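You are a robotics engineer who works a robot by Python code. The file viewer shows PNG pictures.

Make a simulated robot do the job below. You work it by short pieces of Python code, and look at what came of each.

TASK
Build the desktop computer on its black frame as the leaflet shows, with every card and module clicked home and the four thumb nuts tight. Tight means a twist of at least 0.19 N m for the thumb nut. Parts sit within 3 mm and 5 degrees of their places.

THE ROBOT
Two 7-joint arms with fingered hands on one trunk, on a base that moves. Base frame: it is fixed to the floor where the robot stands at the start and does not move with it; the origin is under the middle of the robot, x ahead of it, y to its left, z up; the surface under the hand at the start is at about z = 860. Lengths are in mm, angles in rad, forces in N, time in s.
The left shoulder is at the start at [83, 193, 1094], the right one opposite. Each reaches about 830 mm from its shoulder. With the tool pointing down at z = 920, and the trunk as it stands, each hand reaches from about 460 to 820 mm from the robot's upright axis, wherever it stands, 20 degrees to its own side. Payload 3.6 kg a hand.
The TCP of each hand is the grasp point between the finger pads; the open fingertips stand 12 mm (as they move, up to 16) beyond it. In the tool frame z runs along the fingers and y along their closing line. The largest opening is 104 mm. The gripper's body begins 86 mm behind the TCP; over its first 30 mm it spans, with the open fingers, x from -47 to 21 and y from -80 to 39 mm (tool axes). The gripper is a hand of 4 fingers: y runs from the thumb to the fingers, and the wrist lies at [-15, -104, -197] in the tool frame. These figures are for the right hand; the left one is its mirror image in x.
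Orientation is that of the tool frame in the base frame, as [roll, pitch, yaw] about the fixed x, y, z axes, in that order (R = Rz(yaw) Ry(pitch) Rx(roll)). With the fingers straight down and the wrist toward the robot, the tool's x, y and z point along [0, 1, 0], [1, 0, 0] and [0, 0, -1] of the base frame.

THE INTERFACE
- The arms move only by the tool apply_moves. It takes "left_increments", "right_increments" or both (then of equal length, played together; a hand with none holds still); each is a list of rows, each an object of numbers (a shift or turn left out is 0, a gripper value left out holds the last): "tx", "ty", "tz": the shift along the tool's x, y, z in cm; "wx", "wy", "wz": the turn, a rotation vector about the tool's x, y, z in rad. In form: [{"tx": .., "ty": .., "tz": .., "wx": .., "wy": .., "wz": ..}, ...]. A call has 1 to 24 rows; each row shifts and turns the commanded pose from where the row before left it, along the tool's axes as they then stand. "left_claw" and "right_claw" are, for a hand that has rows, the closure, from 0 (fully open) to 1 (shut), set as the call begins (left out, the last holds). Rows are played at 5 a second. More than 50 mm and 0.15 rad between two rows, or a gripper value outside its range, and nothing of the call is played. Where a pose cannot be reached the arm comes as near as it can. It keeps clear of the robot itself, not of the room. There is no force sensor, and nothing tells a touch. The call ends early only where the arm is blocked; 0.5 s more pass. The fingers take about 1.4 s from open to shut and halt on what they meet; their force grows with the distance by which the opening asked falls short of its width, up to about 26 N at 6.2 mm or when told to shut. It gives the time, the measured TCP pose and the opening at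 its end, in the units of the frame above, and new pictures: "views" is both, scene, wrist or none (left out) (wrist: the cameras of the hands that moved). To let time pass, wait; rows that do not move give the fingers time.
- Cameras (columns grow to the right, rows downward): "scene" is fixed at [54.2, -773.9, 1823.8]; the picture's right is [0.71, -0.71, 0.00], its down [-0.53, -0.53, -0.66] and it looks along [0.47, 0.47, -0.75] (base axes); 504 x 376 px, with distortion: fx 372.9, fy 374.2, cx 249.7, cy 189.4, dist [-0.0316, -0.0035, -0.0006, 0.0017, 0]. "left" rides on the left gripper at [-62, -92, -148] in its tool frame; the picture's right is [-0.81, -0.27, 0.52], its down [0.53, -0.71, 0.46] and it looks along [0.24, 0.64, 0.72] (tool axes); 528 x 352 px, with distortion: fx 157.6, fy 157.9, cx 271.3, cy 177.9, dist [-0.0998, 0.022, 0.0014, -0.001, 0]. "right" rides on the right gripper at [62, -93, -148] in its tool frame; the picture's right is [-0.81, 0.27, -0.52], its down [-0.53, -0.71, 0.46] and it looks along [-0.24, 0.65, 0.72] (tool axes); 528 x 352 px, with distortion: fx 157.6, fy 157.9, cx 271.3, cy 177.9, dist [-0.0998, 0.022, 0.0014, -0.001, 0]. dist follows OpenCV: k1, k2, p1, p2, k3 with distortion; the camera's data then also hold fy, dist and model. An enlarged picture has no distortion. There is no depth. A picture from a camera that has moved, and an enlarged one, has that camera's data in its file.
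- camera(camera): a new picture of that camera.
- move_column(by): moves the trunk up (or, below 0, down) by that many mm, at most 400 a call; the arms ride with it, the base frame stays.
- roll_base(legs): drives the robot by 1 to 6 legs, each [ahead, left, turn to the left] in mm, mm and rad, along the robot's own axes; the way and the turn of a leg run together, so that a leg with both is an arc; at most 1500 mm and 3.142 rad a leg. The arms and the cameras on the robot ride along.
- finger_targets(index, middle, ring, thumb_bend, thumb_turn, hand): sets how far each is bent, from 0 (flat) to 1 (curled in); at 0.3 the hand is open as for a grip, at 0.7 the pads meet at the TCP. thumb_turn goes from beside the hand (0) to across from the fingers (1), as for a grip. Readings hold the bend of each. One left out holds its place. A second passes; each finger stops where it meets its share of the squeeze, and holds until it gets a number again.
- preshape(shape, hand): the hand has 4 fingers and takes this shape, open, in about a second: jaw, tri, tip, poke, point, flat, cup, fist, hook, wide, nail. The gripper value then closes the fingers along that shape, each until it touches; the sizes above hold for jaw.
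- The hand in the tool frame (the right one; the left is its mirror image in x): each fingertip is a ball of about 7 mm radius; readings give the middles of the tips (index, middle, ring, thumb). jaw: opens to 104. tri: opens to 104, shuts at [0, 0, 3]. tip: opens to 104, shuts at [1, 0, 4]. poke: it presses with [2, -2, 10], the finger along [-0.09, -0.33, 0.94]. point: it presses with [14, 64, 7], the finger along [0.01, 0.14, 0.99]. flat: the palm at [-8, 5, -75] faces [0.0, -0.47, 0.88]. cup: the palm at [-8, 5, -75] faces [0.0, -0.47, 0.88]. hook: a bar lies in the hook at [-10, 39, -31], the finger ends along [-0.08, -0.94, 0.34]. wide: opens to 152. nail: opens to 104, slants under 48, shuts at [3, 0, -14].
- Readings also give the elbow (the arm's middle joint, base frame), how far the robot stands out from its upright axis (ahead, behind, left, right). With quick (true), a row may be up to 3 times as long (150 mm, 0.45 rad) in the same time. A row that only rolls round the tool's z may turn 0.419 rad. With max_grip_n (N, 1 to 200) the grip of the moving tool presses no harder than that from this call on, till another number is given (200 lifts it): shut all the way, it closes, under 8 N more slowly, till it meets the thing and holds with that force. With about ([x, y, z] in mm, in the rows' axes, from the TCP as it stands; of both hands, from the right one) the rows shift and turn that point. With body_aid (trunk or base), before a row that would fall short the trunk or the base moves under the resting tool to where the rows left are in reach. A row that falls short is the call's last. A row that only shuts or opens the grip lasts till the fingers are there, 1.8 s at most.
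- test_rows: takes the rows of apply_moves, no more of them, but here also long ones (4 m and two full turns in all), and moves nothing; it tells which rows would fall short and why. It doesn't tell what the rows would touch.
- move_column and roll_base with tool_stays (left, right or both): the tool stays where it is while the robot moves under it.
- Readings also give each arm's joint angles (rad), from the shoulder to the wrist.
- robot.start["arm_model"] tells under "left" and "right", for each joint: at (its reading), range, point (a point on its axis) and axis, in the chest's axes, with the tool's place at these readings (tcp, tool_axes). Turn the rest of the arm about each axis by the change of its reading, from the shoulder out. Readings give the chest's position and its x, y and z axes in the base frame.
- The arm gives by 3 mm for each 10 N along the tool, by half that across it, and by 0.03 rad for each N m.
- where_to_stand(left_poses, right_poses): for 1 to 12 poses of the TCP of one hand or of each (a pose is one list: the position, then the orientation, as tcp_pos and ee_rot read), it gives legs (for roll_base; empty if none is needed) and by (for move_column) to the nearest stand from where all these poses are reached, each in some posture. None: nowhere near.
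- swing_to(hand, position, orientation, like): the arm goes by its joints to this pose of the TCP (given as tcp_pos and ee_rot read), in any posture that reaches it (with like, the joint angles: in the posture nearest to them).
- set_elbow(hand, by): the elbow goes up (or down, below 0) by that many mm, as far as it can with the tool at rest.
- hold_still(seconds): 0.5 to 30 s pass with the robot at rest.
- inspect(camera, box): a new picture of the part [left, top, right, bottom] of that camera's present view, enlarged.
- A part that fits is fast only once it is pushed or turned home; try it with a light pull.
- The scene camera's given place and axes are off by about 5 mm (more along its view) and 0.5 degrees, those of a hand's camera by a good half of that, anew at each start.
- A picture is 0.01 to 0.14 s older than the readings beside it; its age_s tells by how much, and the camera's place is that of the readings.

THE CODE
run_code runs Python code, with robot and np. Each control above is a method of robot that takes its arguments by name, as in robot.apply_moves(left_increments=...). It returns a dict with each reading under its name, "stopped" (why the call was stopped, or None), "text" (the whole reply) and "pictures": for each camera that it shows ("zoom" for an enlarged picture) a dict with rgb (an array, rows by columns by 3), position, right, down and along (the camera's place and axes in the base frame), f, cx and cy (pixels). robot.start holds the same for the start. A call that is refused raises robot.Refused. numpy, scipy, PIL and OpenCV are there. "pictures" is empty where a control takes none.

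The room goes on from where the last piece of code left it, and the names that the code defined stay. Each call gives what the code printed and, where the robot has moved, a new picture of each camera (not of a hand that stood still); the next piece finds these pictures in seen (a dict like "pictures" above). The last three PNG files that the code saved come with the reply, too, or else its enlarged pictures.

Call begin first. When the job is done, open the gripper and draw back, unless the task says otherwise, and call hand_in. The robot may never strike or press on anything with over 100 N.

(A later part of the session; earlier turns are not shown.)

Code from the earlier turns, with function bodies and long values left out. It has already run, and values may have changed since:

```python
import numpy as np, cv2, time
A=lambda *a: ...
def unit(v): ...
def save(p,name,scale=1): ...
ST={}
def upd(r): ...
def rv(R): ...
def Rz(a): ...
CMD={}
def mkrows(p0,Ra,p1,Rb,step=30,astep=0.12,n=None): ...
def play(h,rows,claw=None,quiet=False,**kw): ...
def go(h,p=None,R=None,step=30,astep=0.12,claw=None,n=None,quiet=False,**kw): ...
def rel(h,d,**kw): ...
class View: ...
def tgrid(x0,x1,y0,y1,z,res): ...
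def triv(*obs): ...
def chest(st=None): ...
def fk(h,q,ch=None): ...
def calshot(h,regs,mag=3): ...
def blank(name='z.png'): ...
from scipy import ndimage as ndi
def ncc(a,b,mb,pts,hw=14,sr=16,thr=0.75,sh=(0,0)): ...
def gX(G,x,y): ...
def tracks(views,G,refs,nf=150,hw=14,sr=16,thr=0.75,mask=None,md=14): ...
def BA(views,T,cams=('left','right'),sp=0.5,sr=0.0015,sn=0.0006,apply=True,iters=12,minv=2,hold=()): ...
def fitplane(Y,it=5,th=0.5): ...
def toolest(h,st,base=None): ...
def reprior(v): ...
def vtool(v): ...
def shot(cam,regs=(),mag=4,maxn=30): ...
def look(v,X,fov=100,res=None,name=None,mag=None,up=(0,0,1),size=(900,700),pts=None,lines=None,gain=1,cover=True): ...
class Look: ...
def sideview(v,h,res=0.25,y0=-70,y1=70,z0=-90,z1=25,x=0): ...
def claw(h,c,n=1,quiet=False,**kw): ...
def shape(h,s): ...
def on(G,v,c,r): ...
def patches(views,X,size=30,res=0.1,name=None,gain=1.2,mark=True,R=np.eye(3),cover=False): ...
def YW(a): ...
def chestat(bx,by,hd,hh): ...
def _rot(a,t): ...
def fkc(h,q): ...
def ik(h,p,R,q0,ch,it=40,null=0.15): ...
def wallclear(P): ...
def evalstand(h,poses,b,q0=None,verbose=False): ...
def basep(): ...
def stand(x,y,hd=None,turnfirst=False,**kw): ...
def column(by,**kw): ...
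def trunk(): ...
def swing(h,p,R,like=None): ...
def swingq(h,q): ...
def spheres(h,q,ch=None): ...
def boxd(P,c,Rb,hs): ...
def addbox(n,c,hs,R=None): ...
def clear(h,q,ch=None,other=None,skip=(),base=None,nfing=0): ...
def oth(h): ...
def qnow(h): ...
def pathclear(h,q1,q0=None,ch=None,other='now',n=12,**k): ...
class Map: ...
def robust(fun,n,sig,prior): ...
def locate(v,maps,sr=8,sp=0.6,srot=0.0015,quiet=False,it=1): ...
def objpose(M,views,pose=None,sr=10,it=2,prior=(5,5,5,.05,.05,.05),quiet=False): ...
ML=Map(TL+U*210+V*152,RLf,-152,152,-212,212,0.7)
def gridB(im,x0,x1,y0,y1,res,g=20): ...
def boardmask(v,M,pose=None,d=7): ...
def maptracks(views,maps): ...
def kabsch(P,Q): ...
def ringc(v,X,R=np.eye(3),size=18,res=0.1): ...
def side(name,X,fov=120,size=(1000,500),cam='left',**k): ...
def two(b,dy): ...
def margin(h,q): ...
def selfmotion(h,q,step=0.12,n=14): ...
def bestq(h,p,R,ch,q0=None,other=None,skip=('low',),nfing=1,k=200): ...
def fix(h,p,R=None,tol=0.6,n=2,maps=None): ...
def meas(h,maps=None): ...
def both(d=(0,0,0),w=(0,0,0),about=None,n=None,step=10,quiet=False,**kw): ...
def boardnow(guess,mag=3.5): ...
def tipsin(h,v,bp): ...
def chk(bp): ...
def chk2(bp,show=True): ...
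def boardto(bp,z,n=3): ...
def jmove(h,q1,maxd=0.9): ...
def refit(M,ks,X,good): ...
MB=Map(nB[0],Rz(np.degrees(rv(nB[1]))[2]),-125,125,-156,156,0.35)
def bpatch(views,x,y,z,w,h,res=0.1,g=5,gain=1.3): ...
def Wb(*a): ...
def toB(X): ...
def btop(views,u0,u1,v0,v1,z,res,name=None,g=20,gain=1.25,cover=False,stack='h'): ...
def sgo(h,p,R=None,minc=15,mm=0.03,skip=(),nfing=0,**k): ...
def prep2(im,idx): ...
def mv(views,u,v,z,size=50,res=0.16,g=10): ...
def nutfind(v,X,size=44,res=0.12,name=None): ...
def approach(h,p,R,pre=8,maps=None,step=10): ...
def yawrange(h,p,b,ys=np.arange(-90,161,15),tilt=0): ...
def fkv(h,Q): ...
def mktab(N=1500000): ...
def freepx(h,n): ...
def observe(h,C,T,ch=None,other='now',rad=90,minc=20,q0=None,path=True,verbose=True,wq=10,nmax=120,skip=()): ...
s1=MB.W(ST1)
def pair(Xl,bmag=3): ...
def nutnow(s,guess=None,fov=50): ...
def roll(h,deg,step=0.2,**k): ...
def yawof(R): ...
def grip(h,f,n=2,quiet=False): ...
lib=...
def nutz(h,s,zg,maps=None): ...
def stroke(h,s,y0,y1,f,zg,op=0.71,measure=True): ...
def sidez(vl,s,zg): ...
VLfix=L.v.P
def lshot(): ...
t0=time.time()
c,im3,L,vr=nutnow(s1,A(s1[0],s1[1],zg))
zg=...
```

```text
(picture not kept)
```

```python
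lib=r'''
def unwrap(v,s,ztop):
    a=np.radians(np.arange(0,360,0.5)); z=np.arange(-9.5,-1.5,0.15)
    Gc=np.stack([s[0]+12*np.cos(a)[None]+0*z[:,None],s[1]+12*np.sin(a)[None]+0*z[:,None],ztop+z[::-1,None]+0*a[None]],-1)
    v.cover(Gc[::10,::20],6); im=v.sample(Gc)[0]; d=v.P[0]-s; ac=np.arctan2(d[1],d[0])
    vis=np.cos(a-ac)>0.55; gold=((im[...,0]>im[...,2]*1.6)).mean(0)>0.85
    return im,a,vis&gold
def phase(v,s,ztop,N=24):
    im,a,m=unwrap(v,s,ztop); g=np.log(im.sum(-1)+10).mean(0); m=ndi.binary_erosion(m,iterations=3)
    if m.sum()<30: return np.nan,0,im
    mm=m.astype(float); lo=ndi.gaussian_filter1d(g*mm,10,mode='wrap')/(ndi.gaussian_filter1d(mm,10,mode='wrap')+1e-6)
    w=ndi.gaussian_filter1d(mm,6,mode='wrap')*mm; f=((g-lo)**2*w); f=f-w*f.sum()/w.sum(); c=(f*np.exp(1j*N*a)).sum()
    return np.degrees(np.angle(c))/N, m.sum()/2, im
def tstep(h,s,zg,deg,ims=None,N=24):
    if deg: roll(h,deg,0.09)
    z,e,v,_=nutz(h,s,zg); p,R=vtool(v); c=onaxis=v.onz(v.nrm(A(s[0],s[1],z)),z)
    cc,_=nutfind(v,A(s[0],s[1],zg)); ph,wd,im=phase(v,cc,zg,N)
    ye=yawof(R)-yawof(CMD[h][1]); t=A(ST[h+'_fingertips'])[[0,1,3]]
    print('yaw %.0f'%yawof(CMD[h][1]),'yawerr %.2f'%ye,'phase %.1f (%.0f)'%(ph,wd),'top %.2f'%(z-s[2]),'tool',(p-s).round(1),'w',ST[h+'_width'],t.round(0).astype(int).tolist())
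    if ims is not None: ims.append(im)
    return ye,ph
'''
open('lib18.py','w').write(lib); exec(lib)
zg=s1[2]+6.9
go('right',CMD['right'][0]+A(0.8,-0.6,-0.7),quiet=True)
grip('right',20,n=3); ims=[]
for d in [0]+[-10]*6: tstep('right',s1,zg,d,ims)
save(255*(np.vstack(ims)/255)**0.6,'a.png',2)
```

```text
right claw 1.0 w 16.6 [[9.4, 14.2, 4.4], [-8.2, 14.5, 3.9], [-25.9, -4.1, -65.2], [0.5, -17.3, 2.9]] [0.65, 0.64, 1.0, 0.63, 1.0] 
yaw 70 yawerr 0.14 phase -6.7 (57) top 6.98 tool [-1.1  0.5  6.9] w 16.6 [[9, 14, 4], [-8, 14, 4], [0, -17, 3]]
yaw 60 yawerr 0.08 phase -0.1 (60) top 7.00 tool [-0.9  0.7  6.8] w 16.4 [[9, 14, 4], [-8, 15, 4], [-1, -17, 4]]
yaw 50 yawerr 0.39 phase 5.5 (58) top 6.99 tool [-0.7  0.6  6.7] w 14.4 [[10, 14, 4], [-9, 16, 4], [-2, -16, 3]]
yaw 40 yawerr 0.42 phase -5.3 (58) top 6.93 tool [-0.3  0.5  6.9] w 14.3 [[10, 14, 4], [-9, 16, 4], [0, -17, 2]]
yaw 30 yawerr 0.07 phase -0.1 (58) top 7.09 tool [-0.1  0.3  7. ] w 14.3 [[10, 14, 4], [-9, 16, 4], [0, -16, 2]]
yaw 20 yawerr 0.10 phase 5.4 (58) top 7.18 tool [-0.1  0.4  7. ] w 14.3 [[10, 14, 4], [-9, 16, 4], [0, -16, 2]]
yaw 10 yawerr 0.25 phase -7.4 (56) top 7.17 tool [0.  0.8 6.9] w 14.8 [[8, 15, 4], [-9, 16, 4], [0, -16, 2]]
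at 313 s; pictures: scene, right, a.png
```

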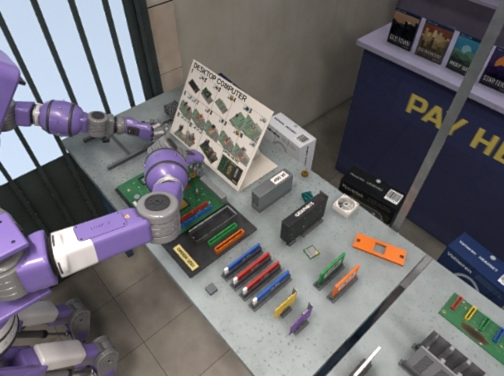

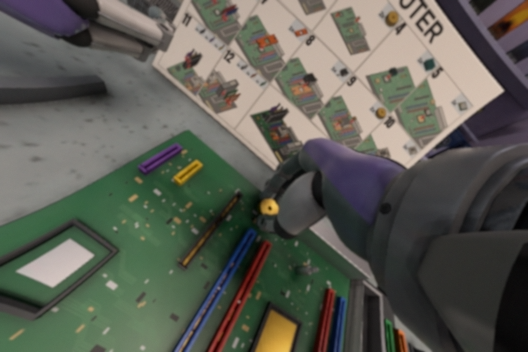

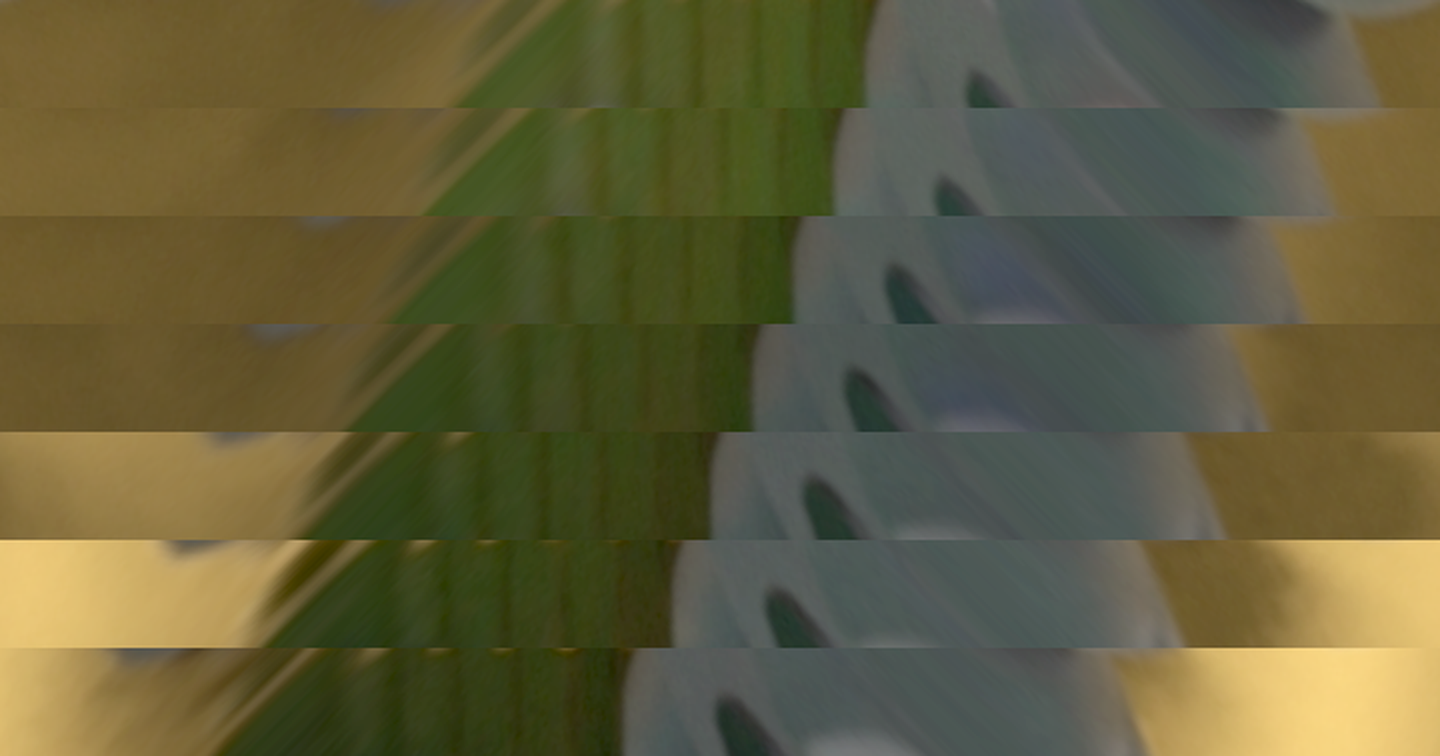

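```python
ims=[]
for d in [-10]*4: tstep('right',s1,zg,d,ims)
claw('right',0.71,quiet=True); tstep('right',s1,zg,0,ims); roll('right',100,0.3)
grip('right',20,n=3)
for d in [0]+[-10]*5: tstep('right',s1,zg,d,ims)
save(255*(np.vstack(ims)/255)**0.6,'a.png',1.5)
```

```text
yaw 0 yawerr 0.10 phase -4.2 (56) top 7.11 tool [-0.1  0.7  6.9] w 14.7 [[8, 15, 4], [-9, 16, 4], [1, -16, 2]]
yaw -10 yawerr 0.17 phase 2.0 (56) top 6.87 tool [0.3 0.8 6.9] w 14.7 [[8, 15, 4], [-9, 16, 4], [1, -15, 3]]
yaw -20 yawerr 0.18 phase -6.1 (56) top 6.84 tool [0.4 0.6 6.9] w 14.7 [[8, 15, 4], [-9, 16, 4], [1, -15, 3]]
yaw -30 yawerr 0.32 phase -0.7 (58) top 6.72 tool [0.6 0.7 6.8] w 14.7 [[8, 15, 4], [-9, 16, 4], [0, -17, 2]]
yaw -30 yawerr 0.17 phase -1.9 (90) top 6.83 tool [ 0.4 -0.   7.1] w 31.1 [[8, 23, 4], [-10, 23, 4], [0, -23, 2]]
right claw 1.0 w 16.6 [[8.0, 14.3, 4.5], [-8.3, 13.9, 4.2], [-25.0, -5.3, -65.0], [1.4, -17.6, 3.3]] [0.65, 0.65, 1.0, 0.62, 1.0] 
yaw 70 yawerr 0.12 phase 0.1 (56) top 6.71 tool [-0.1  0.9  6.3] w 16.6 [[8, 14, 4], [-8, 14, 4], [1, -18, 3]]
yaw 60 yawerr 0.05 phase -5.9 (60) top 6.79 tool [0.1 0.9 6.2] w 16.1 [[8, 14, 4], [-8, 14, 4], [0, -18, 3]]
yaw 50 yawerr 0.27 phase 1.2 (62) top 6.81 tool [-0.   0.8  6.3] w 15.7 [[9, 14, 4], [-8, 14, 4], [-2, -18, 3]]
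yaw 40 yawerr 0.08 phase 6.8 (62) top 6.69 tool [0.4 0.7 6.1] w 15.8 [[9, 12, 3], [-8, 14, 4], [0, -18, 3]]
yaw 30 yawerr 0.20 phase -2.5 (62) top 6.76 tool [0.5 0.7 6.3] w 16.3 [[9, 12, 3], [-8, 14, 4], [0, -18, 3]]
yaw 20 yawerr 0.21 phase 1.1 (60) top 7.00 tool [0.4 0.1 6.7] w 16.3 [[10, 14, 4], [-8, 14, 4], [0, -17, 2]]
at 326 s; pictures: scene, right, a.png
```

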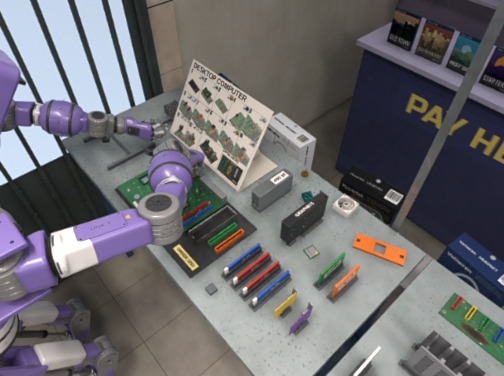

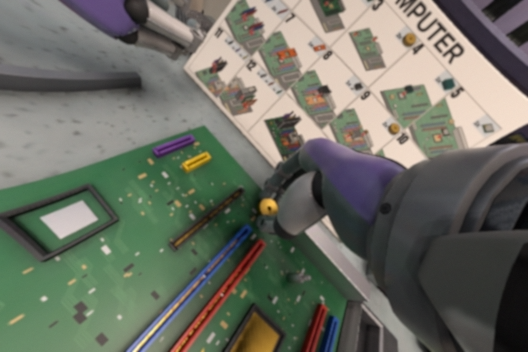

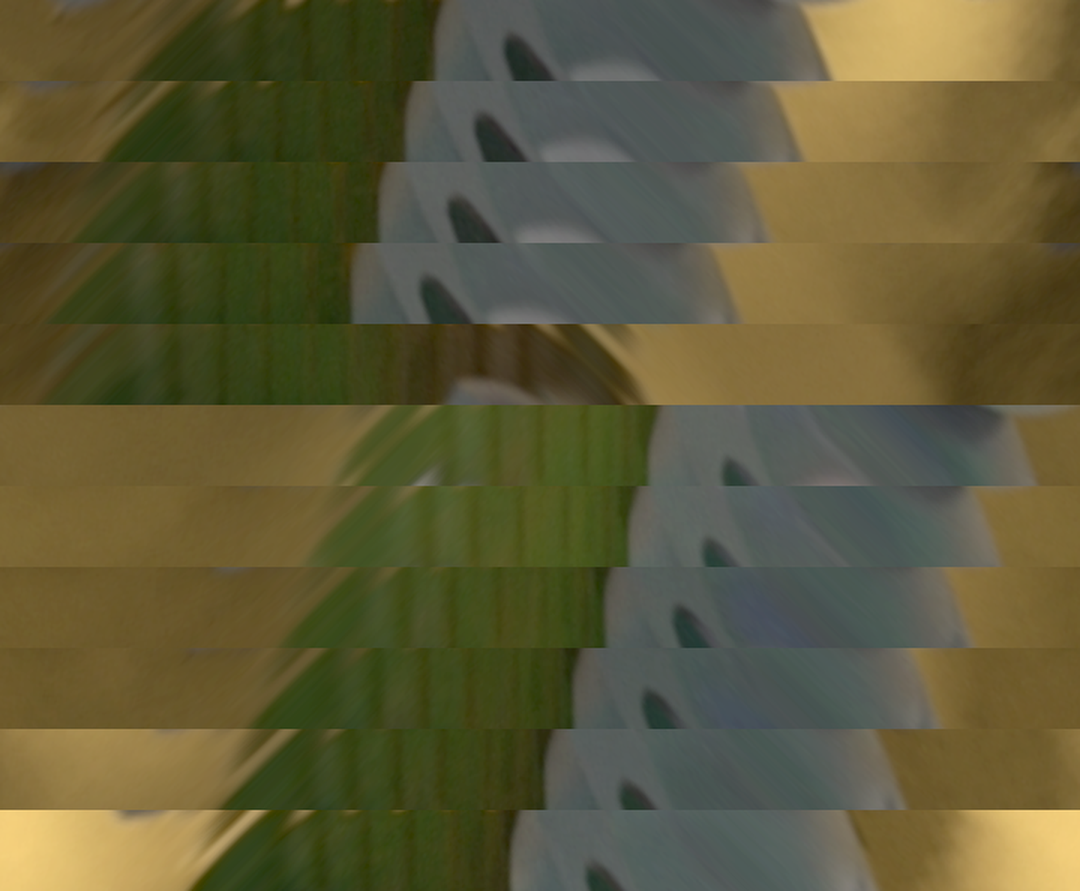

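```python
ims=[]
for d in [-10]*5: tstep('right',s1,zg,d,ims)
save(255*(np.vstack(ims)/255)**0.6,'a.png',1.2)
```

```text
yaw 10 yawerr 0.32 phase 2.9 (58) top 7.00 tool [ 0.8 -0.1  6.8] w 15.4 [[10, 14, 4], [-8, 14, 4], [1, -17, 2]]
yaw 0 yawerr 0.21 phase -6.5 (58) top 7.00 tool [ 0.7 -0.2  7. ] w 14.3 [[10, 14, 4], [-8, 14, 4], [1, -17, 2]]
yaw -10 yawerr 0.25 phase 1.2 (60) top 6.78 tool [ 0.7 -0.1  6.9] w 14.3 [[10, 14, 4], [-8, 14, 4], [0, -17, 4]]
yaw -20 yawerr 0.21 phase -6.9 (62) top 6.76 tool [ 0.6 -0.1  6.8] w 16.5 [[10, 14, 4], [-8, 14, 4], [0, -17, 4]]
yaw -30 yawerr 0.23 phase -3.2 (60) top 6.70 tool [ 0.7 -0.3  6.5] w 14.5 [[10, 14, 4], [-8, 14, 4], [0, -17, 4]]
at 331 s; pictures: scene, right, a.png
```

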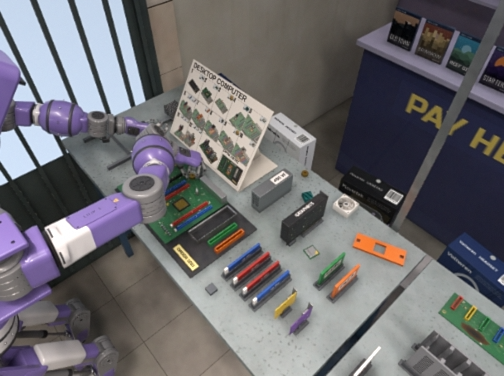

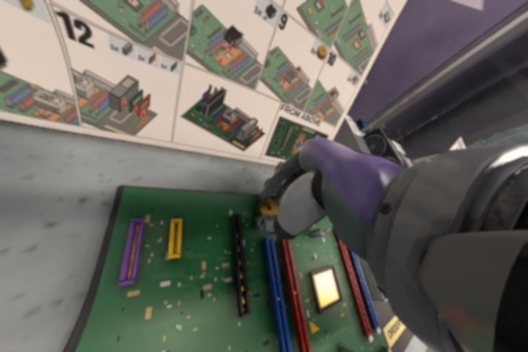

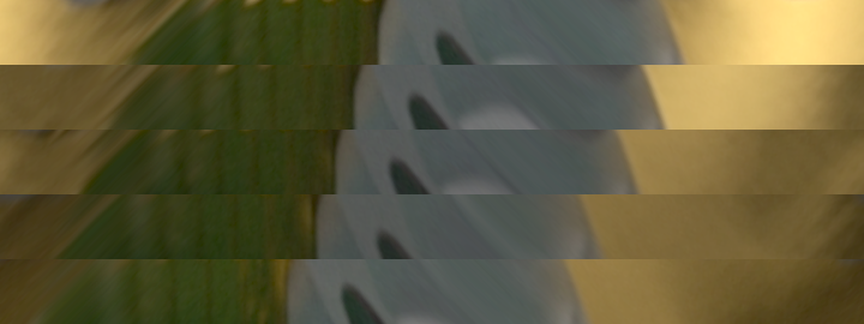

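```python
claw('right',0.71,quiet=True); roll('right',45,0.3)
vl=shot('left',[ML.pts()],3,maxn=6); locate(vl,[ML]); VLfix=vl.P
L=look(vl,s1+A(0,0,0),40,size=(800,560),gain=1.6,mag=6); L.save('b.png',pts=[s1+A(0,0,z) for z in (-8.2,0,6.8)]); print(sidez(vl,s1,zg)-s1[2])
roll('right',55,0.3); grip('right',20,n=3); ims=[]
for d in [0]+[-10]*5: tstep('right',s1,zg,d,ims)
save(255*(np.vstack(ims)/255)**0.6,'a.png',1.2)
```

```text
loc left n [232] inl 230 e0.33 d [ 1.04 -0.04 -0.16] [-0.01 -0.02 -0.07] sd [0.07 0.05 0.09]
6.63756593851474
right claw 1.0 w 15.9 [[8.2, 15.0, 3.5], [-9.8, 14.1, 4.8], [-25.5, -4.5, -64.3], [0.4, -16.6, 2.1]] [0.64, 0.65, 1.0, 0.62, 1.0] 
yaw 70 yawerr 0.22 phase -2.1 (60) top 6.68 tool [ 0.3 -0.4  6.5] w 15.9 [[8, 15, 4], [-10, 14, 5], [0, -17, 2]]
yaw 60 yawerr 0.33 phase -4.1 (68) top 6.83 tool [-0.1 -0.   6.7] w 15.6 [[9, 14, 3], [-10, 14, 5], [-2, -16, 2]]
yaw 50 yawerr 0.38 phase 1.8 (68) top 6.76 tool [-0.3  0.   6.8] w 15.5 [[9, 14, 3], [-10, 14, 5], [-3, -17, 2]]
yaw 40 yawerr 0.40 phase 7.5 (66) top 6.81 tool [ 0.3 -0.2  6.7] w 16.0 [[9, 14, 3], [-10, 14, 5], [-1, -17, 2]]
yaw 30 yawerr 0.19 phase -3.0 (64) top 6.81 tool [ 0.5 -0.3  6.5] w 16.0 [[9, 14, 3], [-9, 14, 3], [-1, -17, 2]]
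yaw 20 yawerr 0.55 phase 4.4 (64) top 6.99 tool [ 0.5 -0.2  6.5] w 16.0 [[9, 14, 3], [-9, 14, 3], [-1, -17, 2]]
at 341 s; pictures: scene, right, b.png, a.png
```

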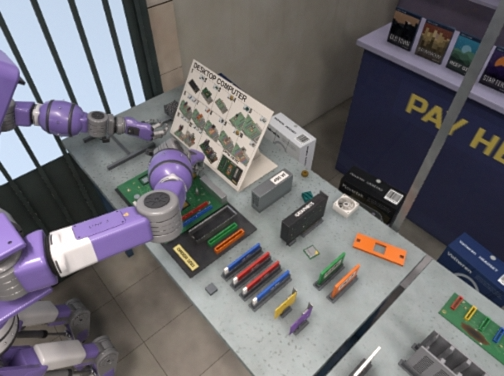

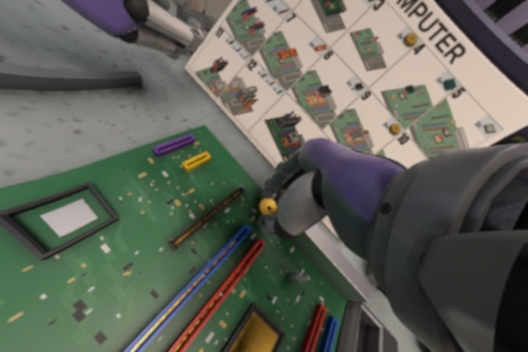

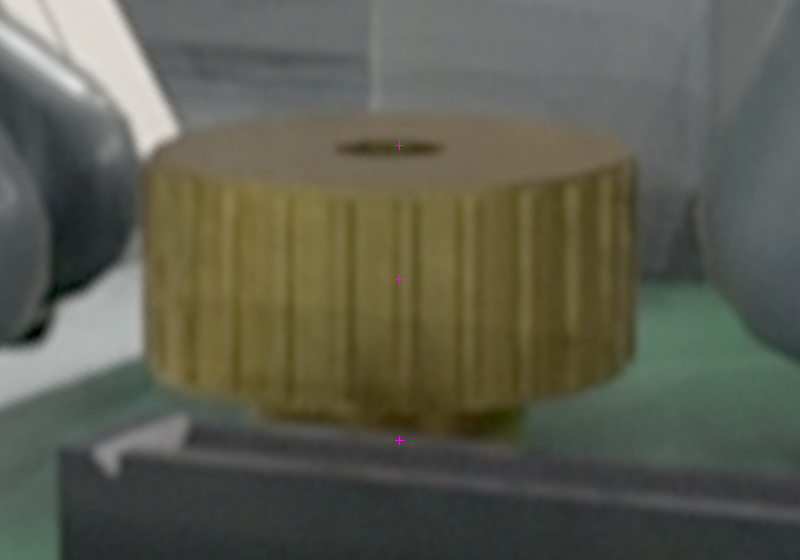

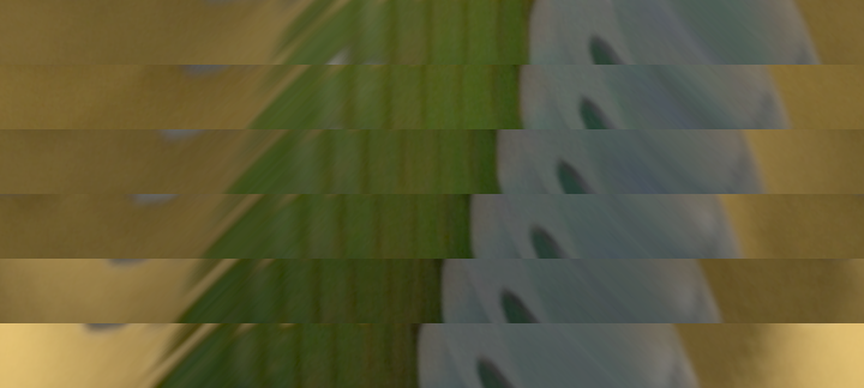

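```python
ims=[]
for d in [-10]*5: tstep('right',s1,zg,d,ims)
print('unwind')
for d in [5,5]: tstep('right',s1,zg,d,ims)
save(255*(np.vstack(ims)/255)**0.6,'a.png',1.2)
```

```text
yaw 10 yawerr 0.30 phase -5.0 (65) top 6.98 tool [ 0.6 -0.   6.6] w 15.9 [[9, 14, 3], [-9, 14, 3], [-1, -18, 2]]
yaw 0 yawerr 0.50 phase -1.3 (65) top 6.92 tool [0.7 0.  6.7] w 15.8 [[9, 14, 3], [-9, 14, 3], [-1, -18, 2]]
yaw -10 yawerr 0.59 phase 6.7 (66) top 6.78 tool [0.9 0.1 6.8] w 15.1 [[10, 12, 4], [-9, 14, 3], [-2, -17, 2]]
yaw -20 yawerr 0.93 phase 0.1 (66) top 6.73 tool [0.7 0.1 6.6] w 15.6 [[9, 14, 4], [-9, 14, 4], [-1, -16, 2]]
yaw -30 yawerr 0.72 phase 5.7 (66) top 6.72 tool [ 0.7 -0.1  6.8] w 15.6 [[9, 14, 4], [-9, 14, 4], [-1, -16, 2]]
unwind
yaw -25 yawerr 0.02 phase 5.5 (60) top 6.66 tool [ 0.4 -0.6  6.7] w 15.7 [[9, 14, 4], [-9, 14, 3], [1, -17, 1]]
yaw -20 yawerr 0.07 phase -7.1 (53) top 6.69 tool [ 0.6 -1.2  6.9] w 15.6 [[9, 14, 4], [-9, 13, 2], [3, -17, 4]]
at 346 s; pictures: scene, right, a.png
```

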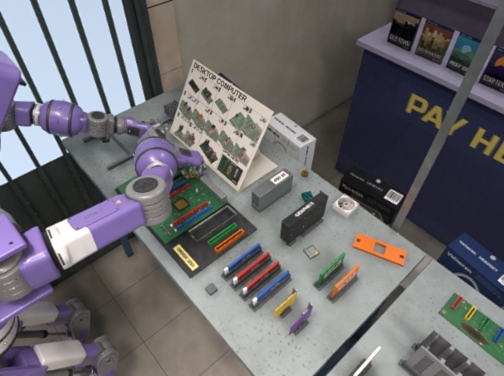

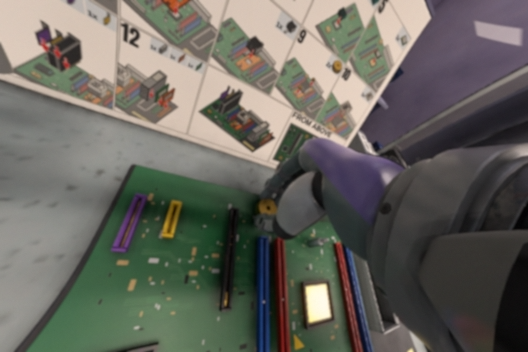

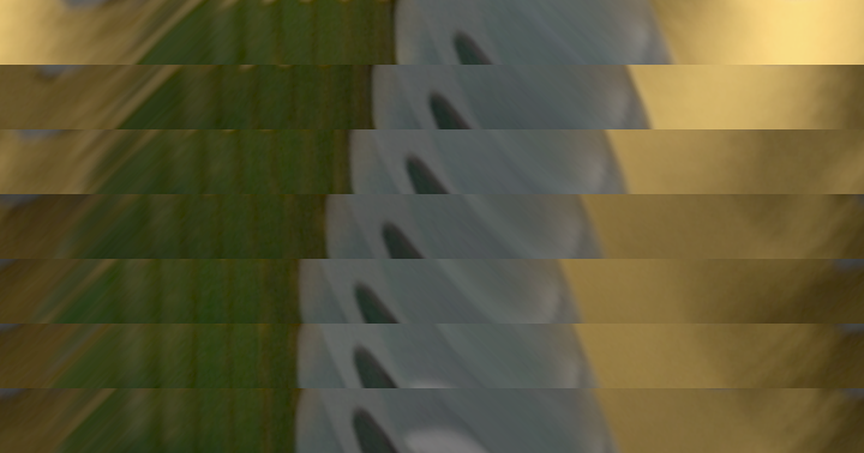

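```python
claw('right',0.71,quiet=True); roll('right',50,0.3)
base=[]
for d in [-5]*4: roll('right',d,0.09); v=shot('right',[MB.pts()],2.5,maxn=6); locate(v,[MB],quiet=True); base.append(yawof(vtool(v)[1])-yawof(CMD['right'][1]))
print('free',np.round(base,2))
roll('right',30,0.3); roll('right',-3)
grip('right',22,n=3); ims=[]; Y=[]
for d in [0]+[-5]*8:
    Y.append(tstep('right',s1,zg,d,ims))
    if len(Y)>=5 and np.mean([y[0] for y in Y[-4:]])>0.8: break
save(255*(np.vstack(ims)/255)**0.6,'a.png',1.2)
```

```text
free [0.35 0.1  0.44 0.11]
right claw 1.0 w 14.1 [[8.6, 14.3, 5.1], [-8.3, 13.5, 3.6], [-26.2, -5.4, -64.3], [0.2, -16.7, 4.0]] [0.64, 0.65, 1.0, 0.63, 1.0] 
yaw 37 yawerr 0.17 phase 6.2 (60) top 6.78 tool [ 0.4 -0.   6.9] w 14.1 [[9, 14, 5], [-8, 14, 4], [0, -17, 4]]
yaw 32 yawerr 0.44 phase 6.6 (65) top 6.74 tool [0.2 0.3 7. ] w 13.2 [[10, 12, 5], [-8, 15, 3], [-1, -17, 3]]
yaw 27 yawerr 0.32 phase 6.9 (67) top 6.87 tool [-0.3  1.   6.8] w 13.2 [[10, 12, 5], [-10, 16, 5], [-4, -16, 3]]
yaw 22 yawerr 0.64 phase 6.6 (71) top 7.03 tool [-0.4  0.5  6.9] w 12.4 [[10, 12, 4], [-10, 16, 5], [-4, -16, 3]]
yaw 17 yawerr 0.48 phase 4.5 (72) top 6.98 tool [-0.5  0.1  6.8] w 12.2 [[10, 13, 6], [-10, 14, 3], [-4, -16, 3]]
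yaw 12 yawerr 0.59 phase 3.4 (68) top 6.95 tool [-0.5 -0.3  6.9] w 12.2 [[10, 13, 4], [-8, 14, 4], [3, -17, 3]]
yaw 7 yawerr 0.46 phase nan (0) top -0.96 tool [3.3 4.2 7.1] w 9.0 [[8, 9, 4], [-9, 13, 3], [13, 4, -4]]
yaw 2 yawerr 0.50 phase nan (0) top -1.45 tool [3.3 4.1 7.4] w 9.2 [[9, 8, 3], [-9, 13, 3], [13, 4, -4]]
yaw -3 yawerr 0.67 phase nan (0) top -2.01 tool [3.1 4.3 7.6] w 9.3 [[9, 8, 3], [-9, 14, 4], [13, 4, -4]]
at 360 s; pictures: scene, right, a.png
```

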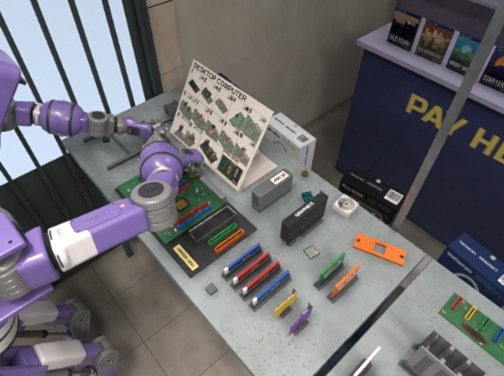

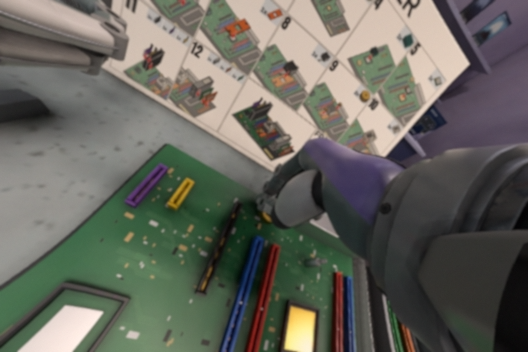

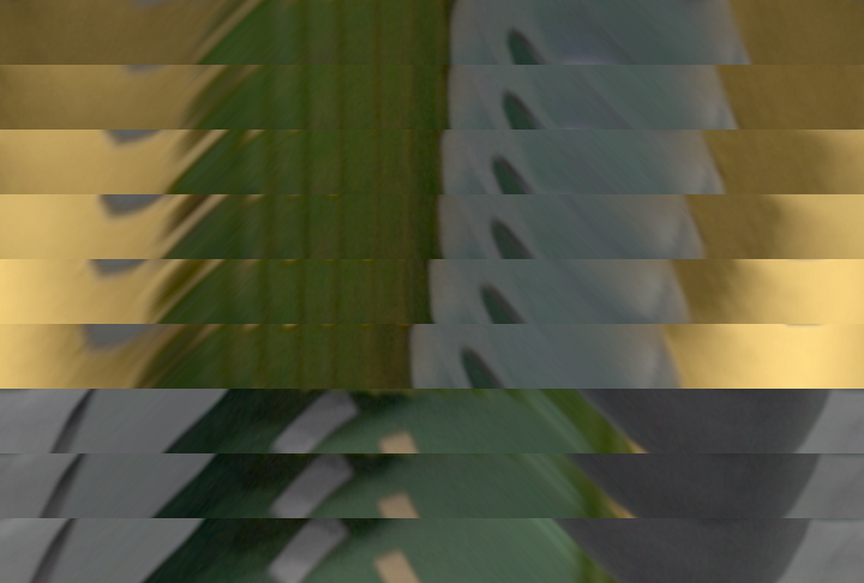

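```python
claw('right',0.68); rel('right',(0,0,45),step=15)
v=shot('right',[MB.pts()],3); locate(v,[MB]); c,im=nutfind(v,A(s1[0],s1[1],zg),name='a.png'); print(c-s1)
def ft(h,quiet=False,**k):
    r=upd(robot.finger_targets(hand=h,**k))
    if not quiet: print(k,'->',ST[h+'_fingertips'],ST[h+'_bend'],ST[h+'_width'],r['stopped'] or '')
    return r
ft('right',index=0.4,middle=0.6,ring=0.4,thumb_bend=0.58,thumb_turn=1.0)
ft('right',thumb_turn=0.9); ft('right',thumb_turn=0.8); ft('right',thumb_bend=0.65,middle=0.65); ft('right',index=0.3,ring=0.95)
ft('right',index=0.95,thumb_bend=0.55)
```

```text
right claw 0.68 w 36.0 [[9.4, 24.1, 4.1], [-9.4, 23.7, 4.1], [-25.0, -6.4, -55.4], [-1.1, -25.3, 2.0]] [0.57, 0.57, 0.95, 0.55, 1.0] 
r t363 p [544.6 -11.5 940. ] err [2.2 0.4 0.9] [-0.  -0.1  0.2] w 32.7 q [ 2.03  0.28 -1.75  1.36  0.96 -1.2   1.37] 
loc right n [315] inl 299 e0.40 d [-0.77  0.62  0.81] [ 0.02 -0.08  0.03] sd [0.13 0.07 0.04]
[ 0.074 -0.438  6.9  ]
{'index': 0.4, 'middle': 0.6, 'ring': 0.4, 'thumb_bend': 0.58, 'thumb_turn': 1.0} -> [[5.8, 45.6, 4.4], [-11.3, 20.6, 4.1], [-26.3, 1.0, -30.6], [0.5, -24.5, 3.3]] [0.41, 0.6, 0.81, 0.58, 1.0] 55.7 
{'thumb_turn': 0.9} -> [[5.8, 45.6, 4.4], [-11.3, 20.6, 4.1], [-26.8, 25.7, -10.2], [14.2, -26.1, 3.1]] [0.41, 0.6, 0.61, 0.56, 0.93] 56.6 
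{'thumb_turn': 0.8} -> [[5.8, 45.6, 4.4], [-11.3, 20.6, 4.1], [-27.7, 41.1, -1.4], [27.4, -27.0, 1.9]] [0.41, 0.6, 0.45, 0.54, 0.84] 60.9 
{'thumb_bend': 0.65, 'middle': 0.65} -> [[5.8, 45.6, 4.4], [-10.6, 14.5, 4.0], [-27.1, 47.2, -0.5], [26.2, -16.8, 2.6]] [0.41, 0.65, 0.4, 0.65, 0.85] 50.7 
{'index': 0.3, 'ring': 0.95} -> [[5.9, 51.4, 4.9], [-10.6, 14.5, 4.0], [-27.3, 4.6, -9.0], [26.2, -16.8, 2.6]] [0.36, 0.65, 0.73, 0.65, 0.85] 55.7 
{'index': 0.95, 'thumb_bend': 0.55} -> [[7.1, 8.0, 2.2], [-10.6, 14.5, 4.0], [-24.7, -21.5, -41.0], [27.6, -30.3, 2.5]] [0.71, 0.65, 0.89, 0.57, 0.83] 27.6
at 370 s; pictures: scene, right, a.png
```

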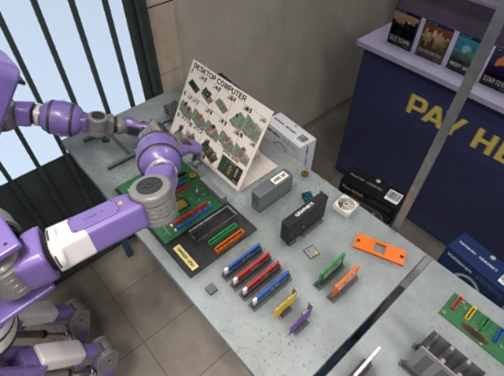

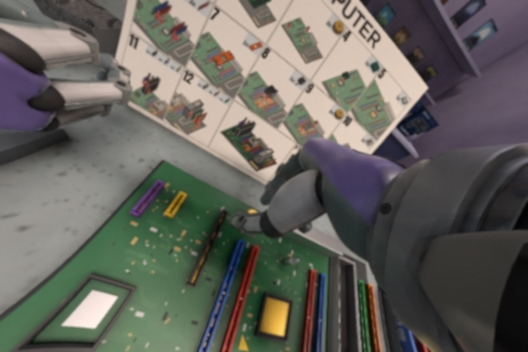

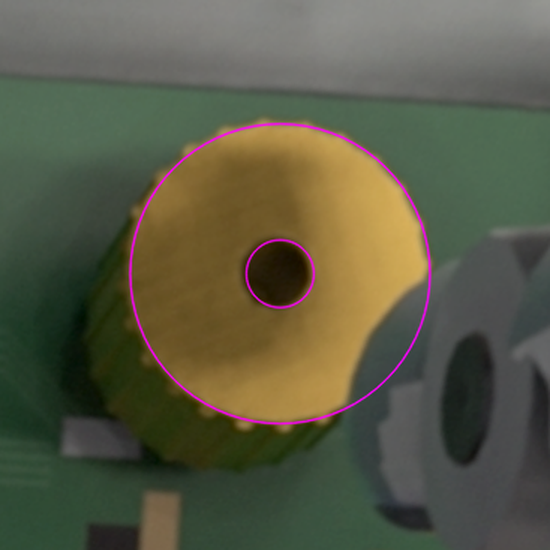

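```python
shape('right','tri'); claw('right',0.67)
pb=MB.W((111,-95,31.5))
sgo('right',pb+A(0,0,30),YW(0),nfing=1,step=20); approach('right',pb,YW(0),pre=10,maps=[MB])
def zgive(h):
    v=shot(h,[MB.pts()],2.5,maxn=6); locate(v,[MB],quiet=True); p,R=vtool(v); return p-CMD[h][0],p
grip('right',22,n=4); e0,p0=zgive('right'); print(e0)
for i in range(8):
    rel('right',(0,0,-2),quiet=True); e,p=zgive('right'); print('cmd',-2*(i+1),'moved',(p-p0).round(1),'give %.1f'%(e-e0)[2],'N %.0f'%((e-e0)[2]/0.3),ST['right_width'],A(ST['right_fingertips'])[[0,1,3]].round(0).astype(int).tolist())
    if ST['stopped'] or (e-e0)[2]>12: break
blank()
```

```text
right tri w 95.2 [[9.0, 55.0, 4.4], [-9.1, 55.0, 3.6], [-25.2, -6.8, -55.2], [0.5, -53.4, 3.8]] 
right claw 0.67 w 33.3 [[8.9, 23.1, 4.1], [-8.7, 24.2, 3.7], [-25.0, -6.7, -56.4], [0.4, -24.2, 2.3]] [0.57, 0.57, 0.95, 0.57, 1.0] 
r t374 p [ 549.9 -120.1  942.1] err [ 0.5 -0.1  0.8] [-0.2 -0.1  0. ] w 33.0 q [ 2.04  0.57 -1.75  1.48  0.99 -1.08  1.18] 
fix right [-0.24  0.56 -0.03] [0.11 0.18 0.2 ] q [ 2.02  0.56 -1.78  1.48  0.97 -1.05  1.21]
r t377 p [ 548.5 -118.9  911.9] err [ 1.2 -0.3  0.8] [-0.1  0.2  0.2] w 33.0 q [ 2.    0.56 -1.79  1.47  0.96 -1.04  1.22] 
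right claw 1.0 w 15.3 [[7.1, 16.0, 4.2], [-6.8, 14.5, 4.6], [-25.5, -5.2, -64.9], [-0.1, -15.8, 3.0]] [0.63, 0.64, 1.0, 0.64, 1.0] 
[1.817 0.069 0.867]
cmd -2 moved [ 0.3 -0.1 -0.2] give 1.8 N 6 15.3 [[8, 15, 4], [-7, 14, 5], [0, -16, 3]]
cmd -4 moved [ 0.5  0.1 -0.5] give 3.5 N 12 15.3 [[8, 15, 4], [-8, 15, 4], [0, -16, 3]]
cmd -6 moved [ 0.5  0.1 -0.8] give 5.2 N 17 15.4 [[8, 15, 4], [-8, 15, 4], [0, -16, 3]]
cmd -8 moved [ 0.6  0.1 -0.9] give 7.1 N 24 15.3 [[8, 15, 4], [-8, 15, 4], [0, -16, 3]]
cmd -10 moved [ 0.7  0.2 -1.1] give 8.9 N 30 15.7 [[8, 15, 4], [-8, 15, 3], [0, -16, 3]]
cmd -12 moved [ 1.   0.5 -1.4] give 10.6 N 35 16.1 [[8, 14, 4], [-9, 14, 4], [0, -16, 3]]
cmd -14 moved [ 1.4  0.7 -1.7] give 12.3 N 41 16.2 [[8, 14, 3], [-9, 14, 3], [0, -17, 2]]
at 383 s; pictures: scene, right, z.png
```

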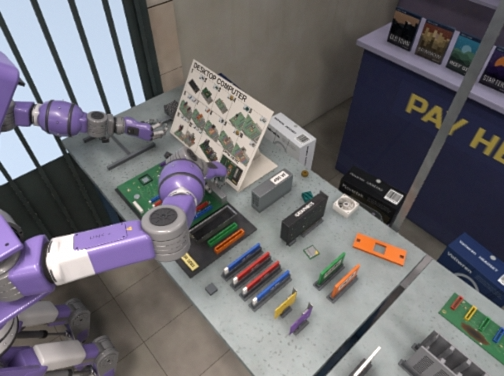

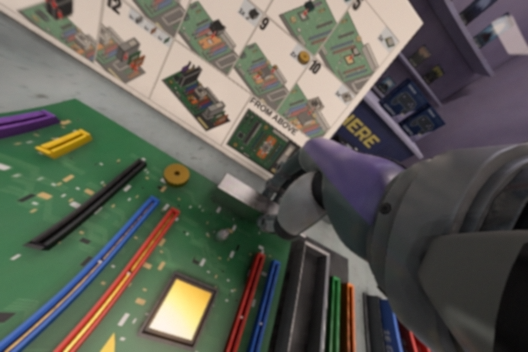

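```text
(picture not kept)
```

```python
rel('right',(0,0,13),step=4); claw('right',0.67); rel('right',(0,0,35),step=20)
def nutpose(s,y,zt,a=2.5): R=YW(y); return A(s[0],s[1],zt)+R@A(a,0.5,0),R
p,R=nutpose(s1,55,MB.p[2]+13.4)
sgo('right',p+A(0,0,45),R,nfing=1); claw('right',0.70); approach('right',p,R,pre=10,maps=[MB])
lib=r'''
def twist(h,s,deg,step=0.09):
    p,R=CMD[h]; n=max(1,int(np.ceil(abs(np.radians(deg))/step))); rows=[]
    for i in range(n):
        Q=Rz(deg/n); p2=s+Q@(p-s); rows+=mkrows(p,R,p2,Q@R,n=1); p,R=p2,Q@R
    return play(h,rows,quiet=True)
def tseq(h,s,zg,steps,axis,stop=0.95,maxlag=99,ims=None):
    Y=[tstep(h,s,zg,0,ims)]; turned=0; tot=0
    for d in steps:
        twist(h,axis,d); Y.append(tstep(h,s,zg,0,ims)); tot-=d
        dp=-((Y[-1][1]-Y[-2][1]-d*0.6+7.5)%15-7.5+d*0.6); turned+=dp; t=A(ST[h+'_fingertips'])
        print('    nut %.1f hand %.0f lag %.1f'%(turned,tot,tot-turned))
        if np.isnan(dp) or t[3,2]<0 or tot-turned>maxlag or (len(Y)>3 and np.mean([y[0] for y in Y[-3:]])>stop): break
    return Y
'''
open('lib19.py','w').write(lib); exec(lib)
ax=CMD['right'][0]-R@A(2.5,0.5,0)
grip('right',26,n=4); ims=[]
Y=tseq('right',s1,zg,[-7]*8,ax,ims=ims,maxlag=26)
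save(255*(np.vstack(ims)/255)**0.6,'a.png',1.2)
```

```text
r t384 p [ 549.7 -117.7  911.6] err [2.4 0.9 1.5] [0.  0.1 0.5] w 15.6 q [ 2.    0.56 -1.78  1.47  0.95 -1.04  1.21] 
right claw 0.67 w 33.9 [[8.4, 24.1, 3.9], [-9.2, 24.7, 4.1], [-25.4, -7.7, -55.9], [0.1, -25.7, 2.9]] [0.57, 0.57, 0.95, 0.57, 1.0] 
r t387 p [ 548.  -118.9  945.9] err [ 0.7 -0.3  0.8] [-0.2 -0.   0.4] w 33.9 q [ 2.06  0.57 -1.76  1.5   1.01 -1.09  1.18] 
r t389 p [543.7  -8.2 938.3] err [1.2 1.3 0.1] [-0.2 -0.   0.1] w 33.9 q [ 1.96  0.39 -1.63  1.19  1.61 -0.82 -0.13] 
right claw 0.7 w 31.3 [[8.5, 23.5, 3.4], [-8.5, 22.8, 3.0], [-25.4, -7.7, -55.9], [0.1, -21.9, 3.1]] [0.58, 0.58, 0.95, 0.58, 1.0] 
fix right [ 0.6   0.27 -0.23] [-0.2  -0.06 -0.04] q [ 1.89  0.38 -1.63  1.16  1.58 -0.78 -0.14]
r t392 p [543.5  -9.3 893.4] err [ 2.2 -0.1  0.8] [-0.4 -0.1 -0.1] w 31.2 q [ 1.87  0.38 -1.63  1.15  1.58 -0.76 -0.16] 
right claw 1.0 w 13.9 [[7.0, 9.0, 2.8], [-13.6, 13.4, 4.5], [-25.2, -4.5, -65.5], [1.2, -17.5, 2.5]] [0.7, 0.66, 1.0, 0.61, 1.0] 
yaw 55 yawerr 0.24 phase 4.8 (35) top 6.96 tool [-2.9  4.5  5. ] w 13.9 [[7, 9, 3], [-14, 13, 4], [1, -18, 2]]
yaw 48 yawerr 0.46 phase 5.5 (42) top 6.78 tool [-2.6  4.8  5.4] w 12.4 [[8, 7, 3], [-12, 14, 4], [-2, -16, 2]]
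    nut -0.7 hand 7 lag 7.7
yaw 41 yawerr 0.21 phase 3.3 (52) top 6.85 tool [-1.5  5.1  5.3] w 10.7 [[9, 6, 3], [-5, 14, 4], [-3, -19, 2]]
    nut 1.5 hand 14 lag 12.5
yaw 34 yawerr 0.41 phase 3.0 (54) top 6.81 tool [-2.   5.9  5.3] w 12.5 [[9, 6, 2], [-7, 15, 5], [-4, -18, 3]]
    nut 1.8 hand 21 lag 19.2
yaw 27 yawerr 0.44 phase nan (0) top -1.30 tool [ 2.4 10.   4.9] w 10.2 [[8, 6, 2], [-8, 10, 3], [9, 1, -5]]
    nut nan hand 28 lag nan
at 398 s; pictures: scene, right, left, a.png
```

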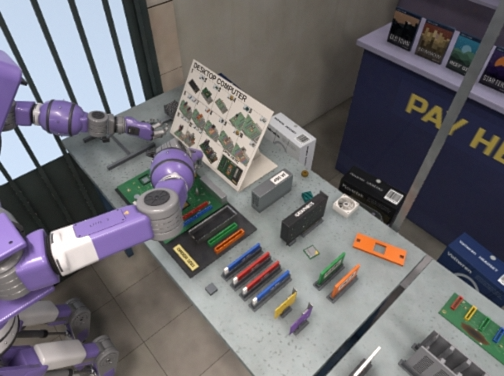

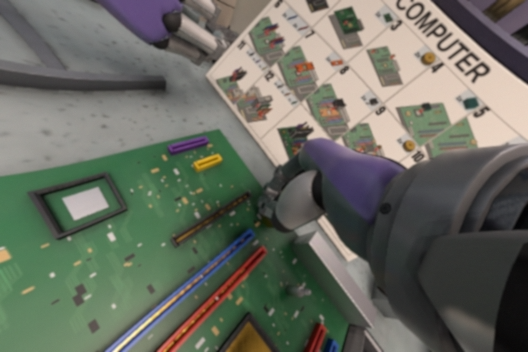

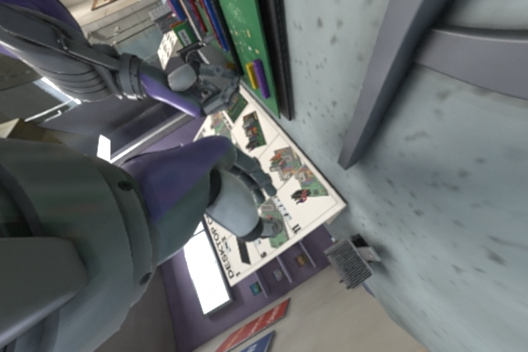

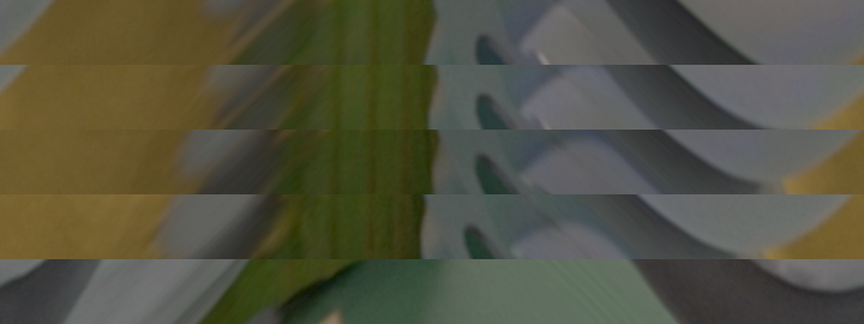

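```python
claw('right',0.68); rel('right',(0,0,45),step=15)
v=shot('right',[MB.pts(),ML.pts()],3); locate(v,[ML]); bp=objpose(MB,[v]); print(bp[0]-MB.p,np.degrees(rv(bp[1]@MB.R.T)))
vl=shot('left',[ML.pts()],3,maxn=6); locate(vl,[ML])
L=look(vl,s1+A(0,0,0),40,size=(800,560),gain=1.6,mag=6); L.save('b.png',pts=[s1+A(0,0,z) for z in (-8.2,0,6.8)])
```

```text
right claw 0.68 w 34.8 [[8.7, 23.9, 3.3], [-8.5, 24.2, 3.4], [-25.3, -7.2, -54.8], [-1.0, -26.1, 2.6]] [0.57, 0.57, 0.95, 0.56, 1.0] 
r t400 p [544.3  -8.8 938.9] err [ 1.9 -0.1  1.3] [ 0.1 -0.1 -0. ] w 34.4 q [ 2.03  0.39 -1.75  1.37  1.17 -0.87  0.76] 
loc right n [333] inl 332 e0.48 d [ 0.71 -0.28 -0.13] [-0.   -0.03 -0.05] sd [0.04 0.08 0.09]
obj n [401] inl 392 e0.40 p [444.76 -18.09 879.77] rot [ 0.04 -0.03 -0.1 ] sd [0.01 0.01 0.02] [0.02 0.02 0.  ]
[ 0.134  0.093 -0.043] [ 0.035 -0.037 -0.048]
loc left n [237] inl 237 e0.35 d [ 0.45 -1.03  0.88] [ 0.02 -0.03 -0.06] sd [0.07 0.05 0.1 ]
at 400 s; pictures: scene, right, b.png
```

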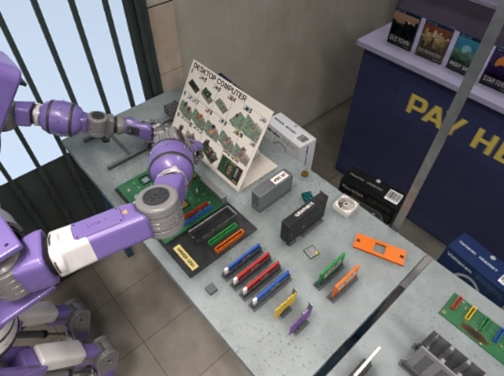

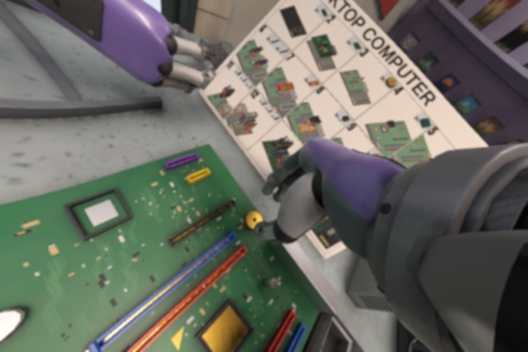

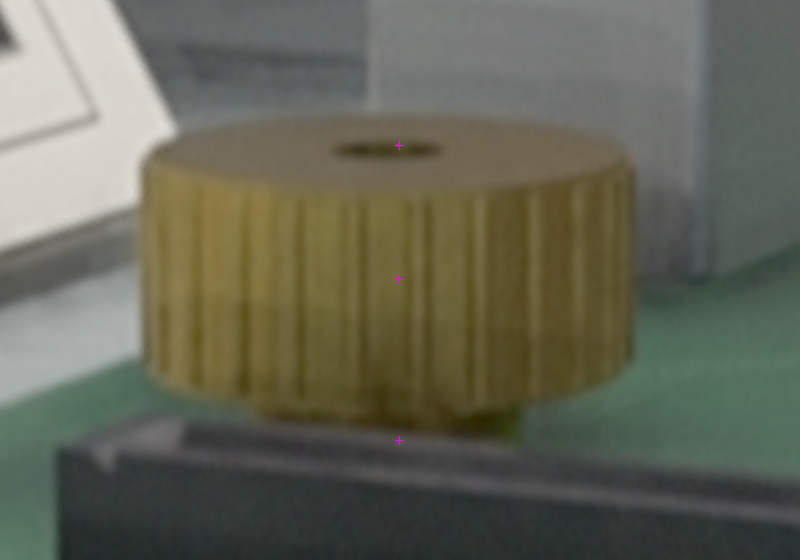

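```python
claw('right',0.60); t=A(ST['right_fingertips']); R=YW(45)
p=A(s1[0],s1[1],MB.p[2]+14.0)+R@A(0,-t[3,1]-12-7-2,0)
go('right',p+A(0,0,30),R); approach('right',p,R,pre=8,maps=[MB])
def give(h,s,zg,e0=None,ph=True):
    v=shot(h,[MB.pts()],2.5,maxn=6); locate(v,[MB],quiet=True); pp,Rr=vtool(v); e=Rr.T@(pp-CMD[h][0])
    phs=phase(v,A(s[0],s[1]-0.3,0),zg)[0] if ph else 0
    t=A(ST[h+'_fingertips'])
    if e0 is not None: print('F tool',(-(e-e0)/A(.15,.15,.3)).round(0),'thumb',t[3],'nut in tool',(Rr.T@(A(s[0],s[1],zg)-pp)).round(1),'phase %.1f'%phs,'yawerr %.2f'%(yawof(Rr)-yawof(CMD[h][1])))
    return e
go('right',CMD['right'][0]+R@A(0,1,0),quiet=True)
e0=give('right',s1,zg); give('right',s1,zg,e0)
for i in range(5):
    go('right',CMD['right'][0]+R@A(0,2.5,0),quiet=True); e=give('right',s1,zg,e0)
    if -(e-e0)[1]/.15>22: break
blank()
```

```text
right claw 0.6 w 40.6 [[8.7, 27.2, 4.1], [-8.4, 27.2, 4.3], [-25.3, -7.2, -54.8], [0.2, -28.5, 4.2]] [0.54, 0.54, 0.95, 0.55, 1.0] 
r t402 p [553.   -5.8 922.6] err [ 3.2  0.7 -1.2] [ 0.1 -0.1  0.1] w 40.5 q [ 1.95  0.37 -1.69  1.2   1.47 -0.77  0.16] 
fix right [-0.14  0.49  0.3 ] [ 0.1  -0.05  0.14] q [ 1.92  0.37 -1.7   1.2   1.43 -0.74  0.17]
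r t404 p [548.8  -5.4 893.7] err [1.4 1.5 0.2] [ 0.1 -0.3  0.3] w 40.5 q [ 1.9   0.37 -1.7   1.18  1.42 -0.72  0.16] 
F tool [ 0. -0. -0.] thumb [  0.2 -28.5   4.2] nut in tool [-0.8 -8.7 -1. ] phase 0.0 yawerr 0.42
F tool [7. 5. 3.] thumb [  0.2 -29.9   3.1] nut in tool [  0.2 -10.5  -0.2] phase -0.3 yawerr 0.39
F tool [6. 5. 3.] thumb [ -0.3 -31.1   3.6] nut in tool [  0.2 -12.9  -0.1] phase 1.3 yawerr 0.39
F tool [ 5. 12.  2.] thumb [  0.4 -32.5   3.5] nut in tool [ -0.  -14.4  -0.5] phase 0.5 yawerr 0.29
F tool [ 7. 22.  1.] thumb [  0.3 -33.2   2.7] nut in tool [  0.2 -15.3  -0.5] phase 0.3 yawerr 0.21
at 407 s; pictures: scene, right, z.png
```

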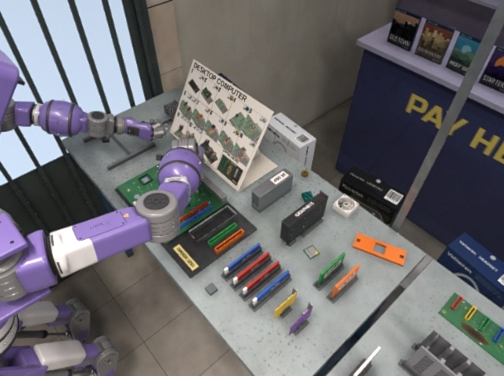

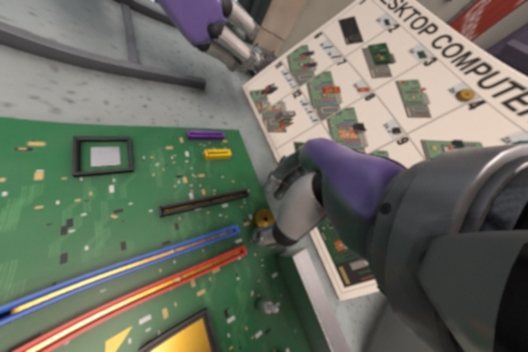

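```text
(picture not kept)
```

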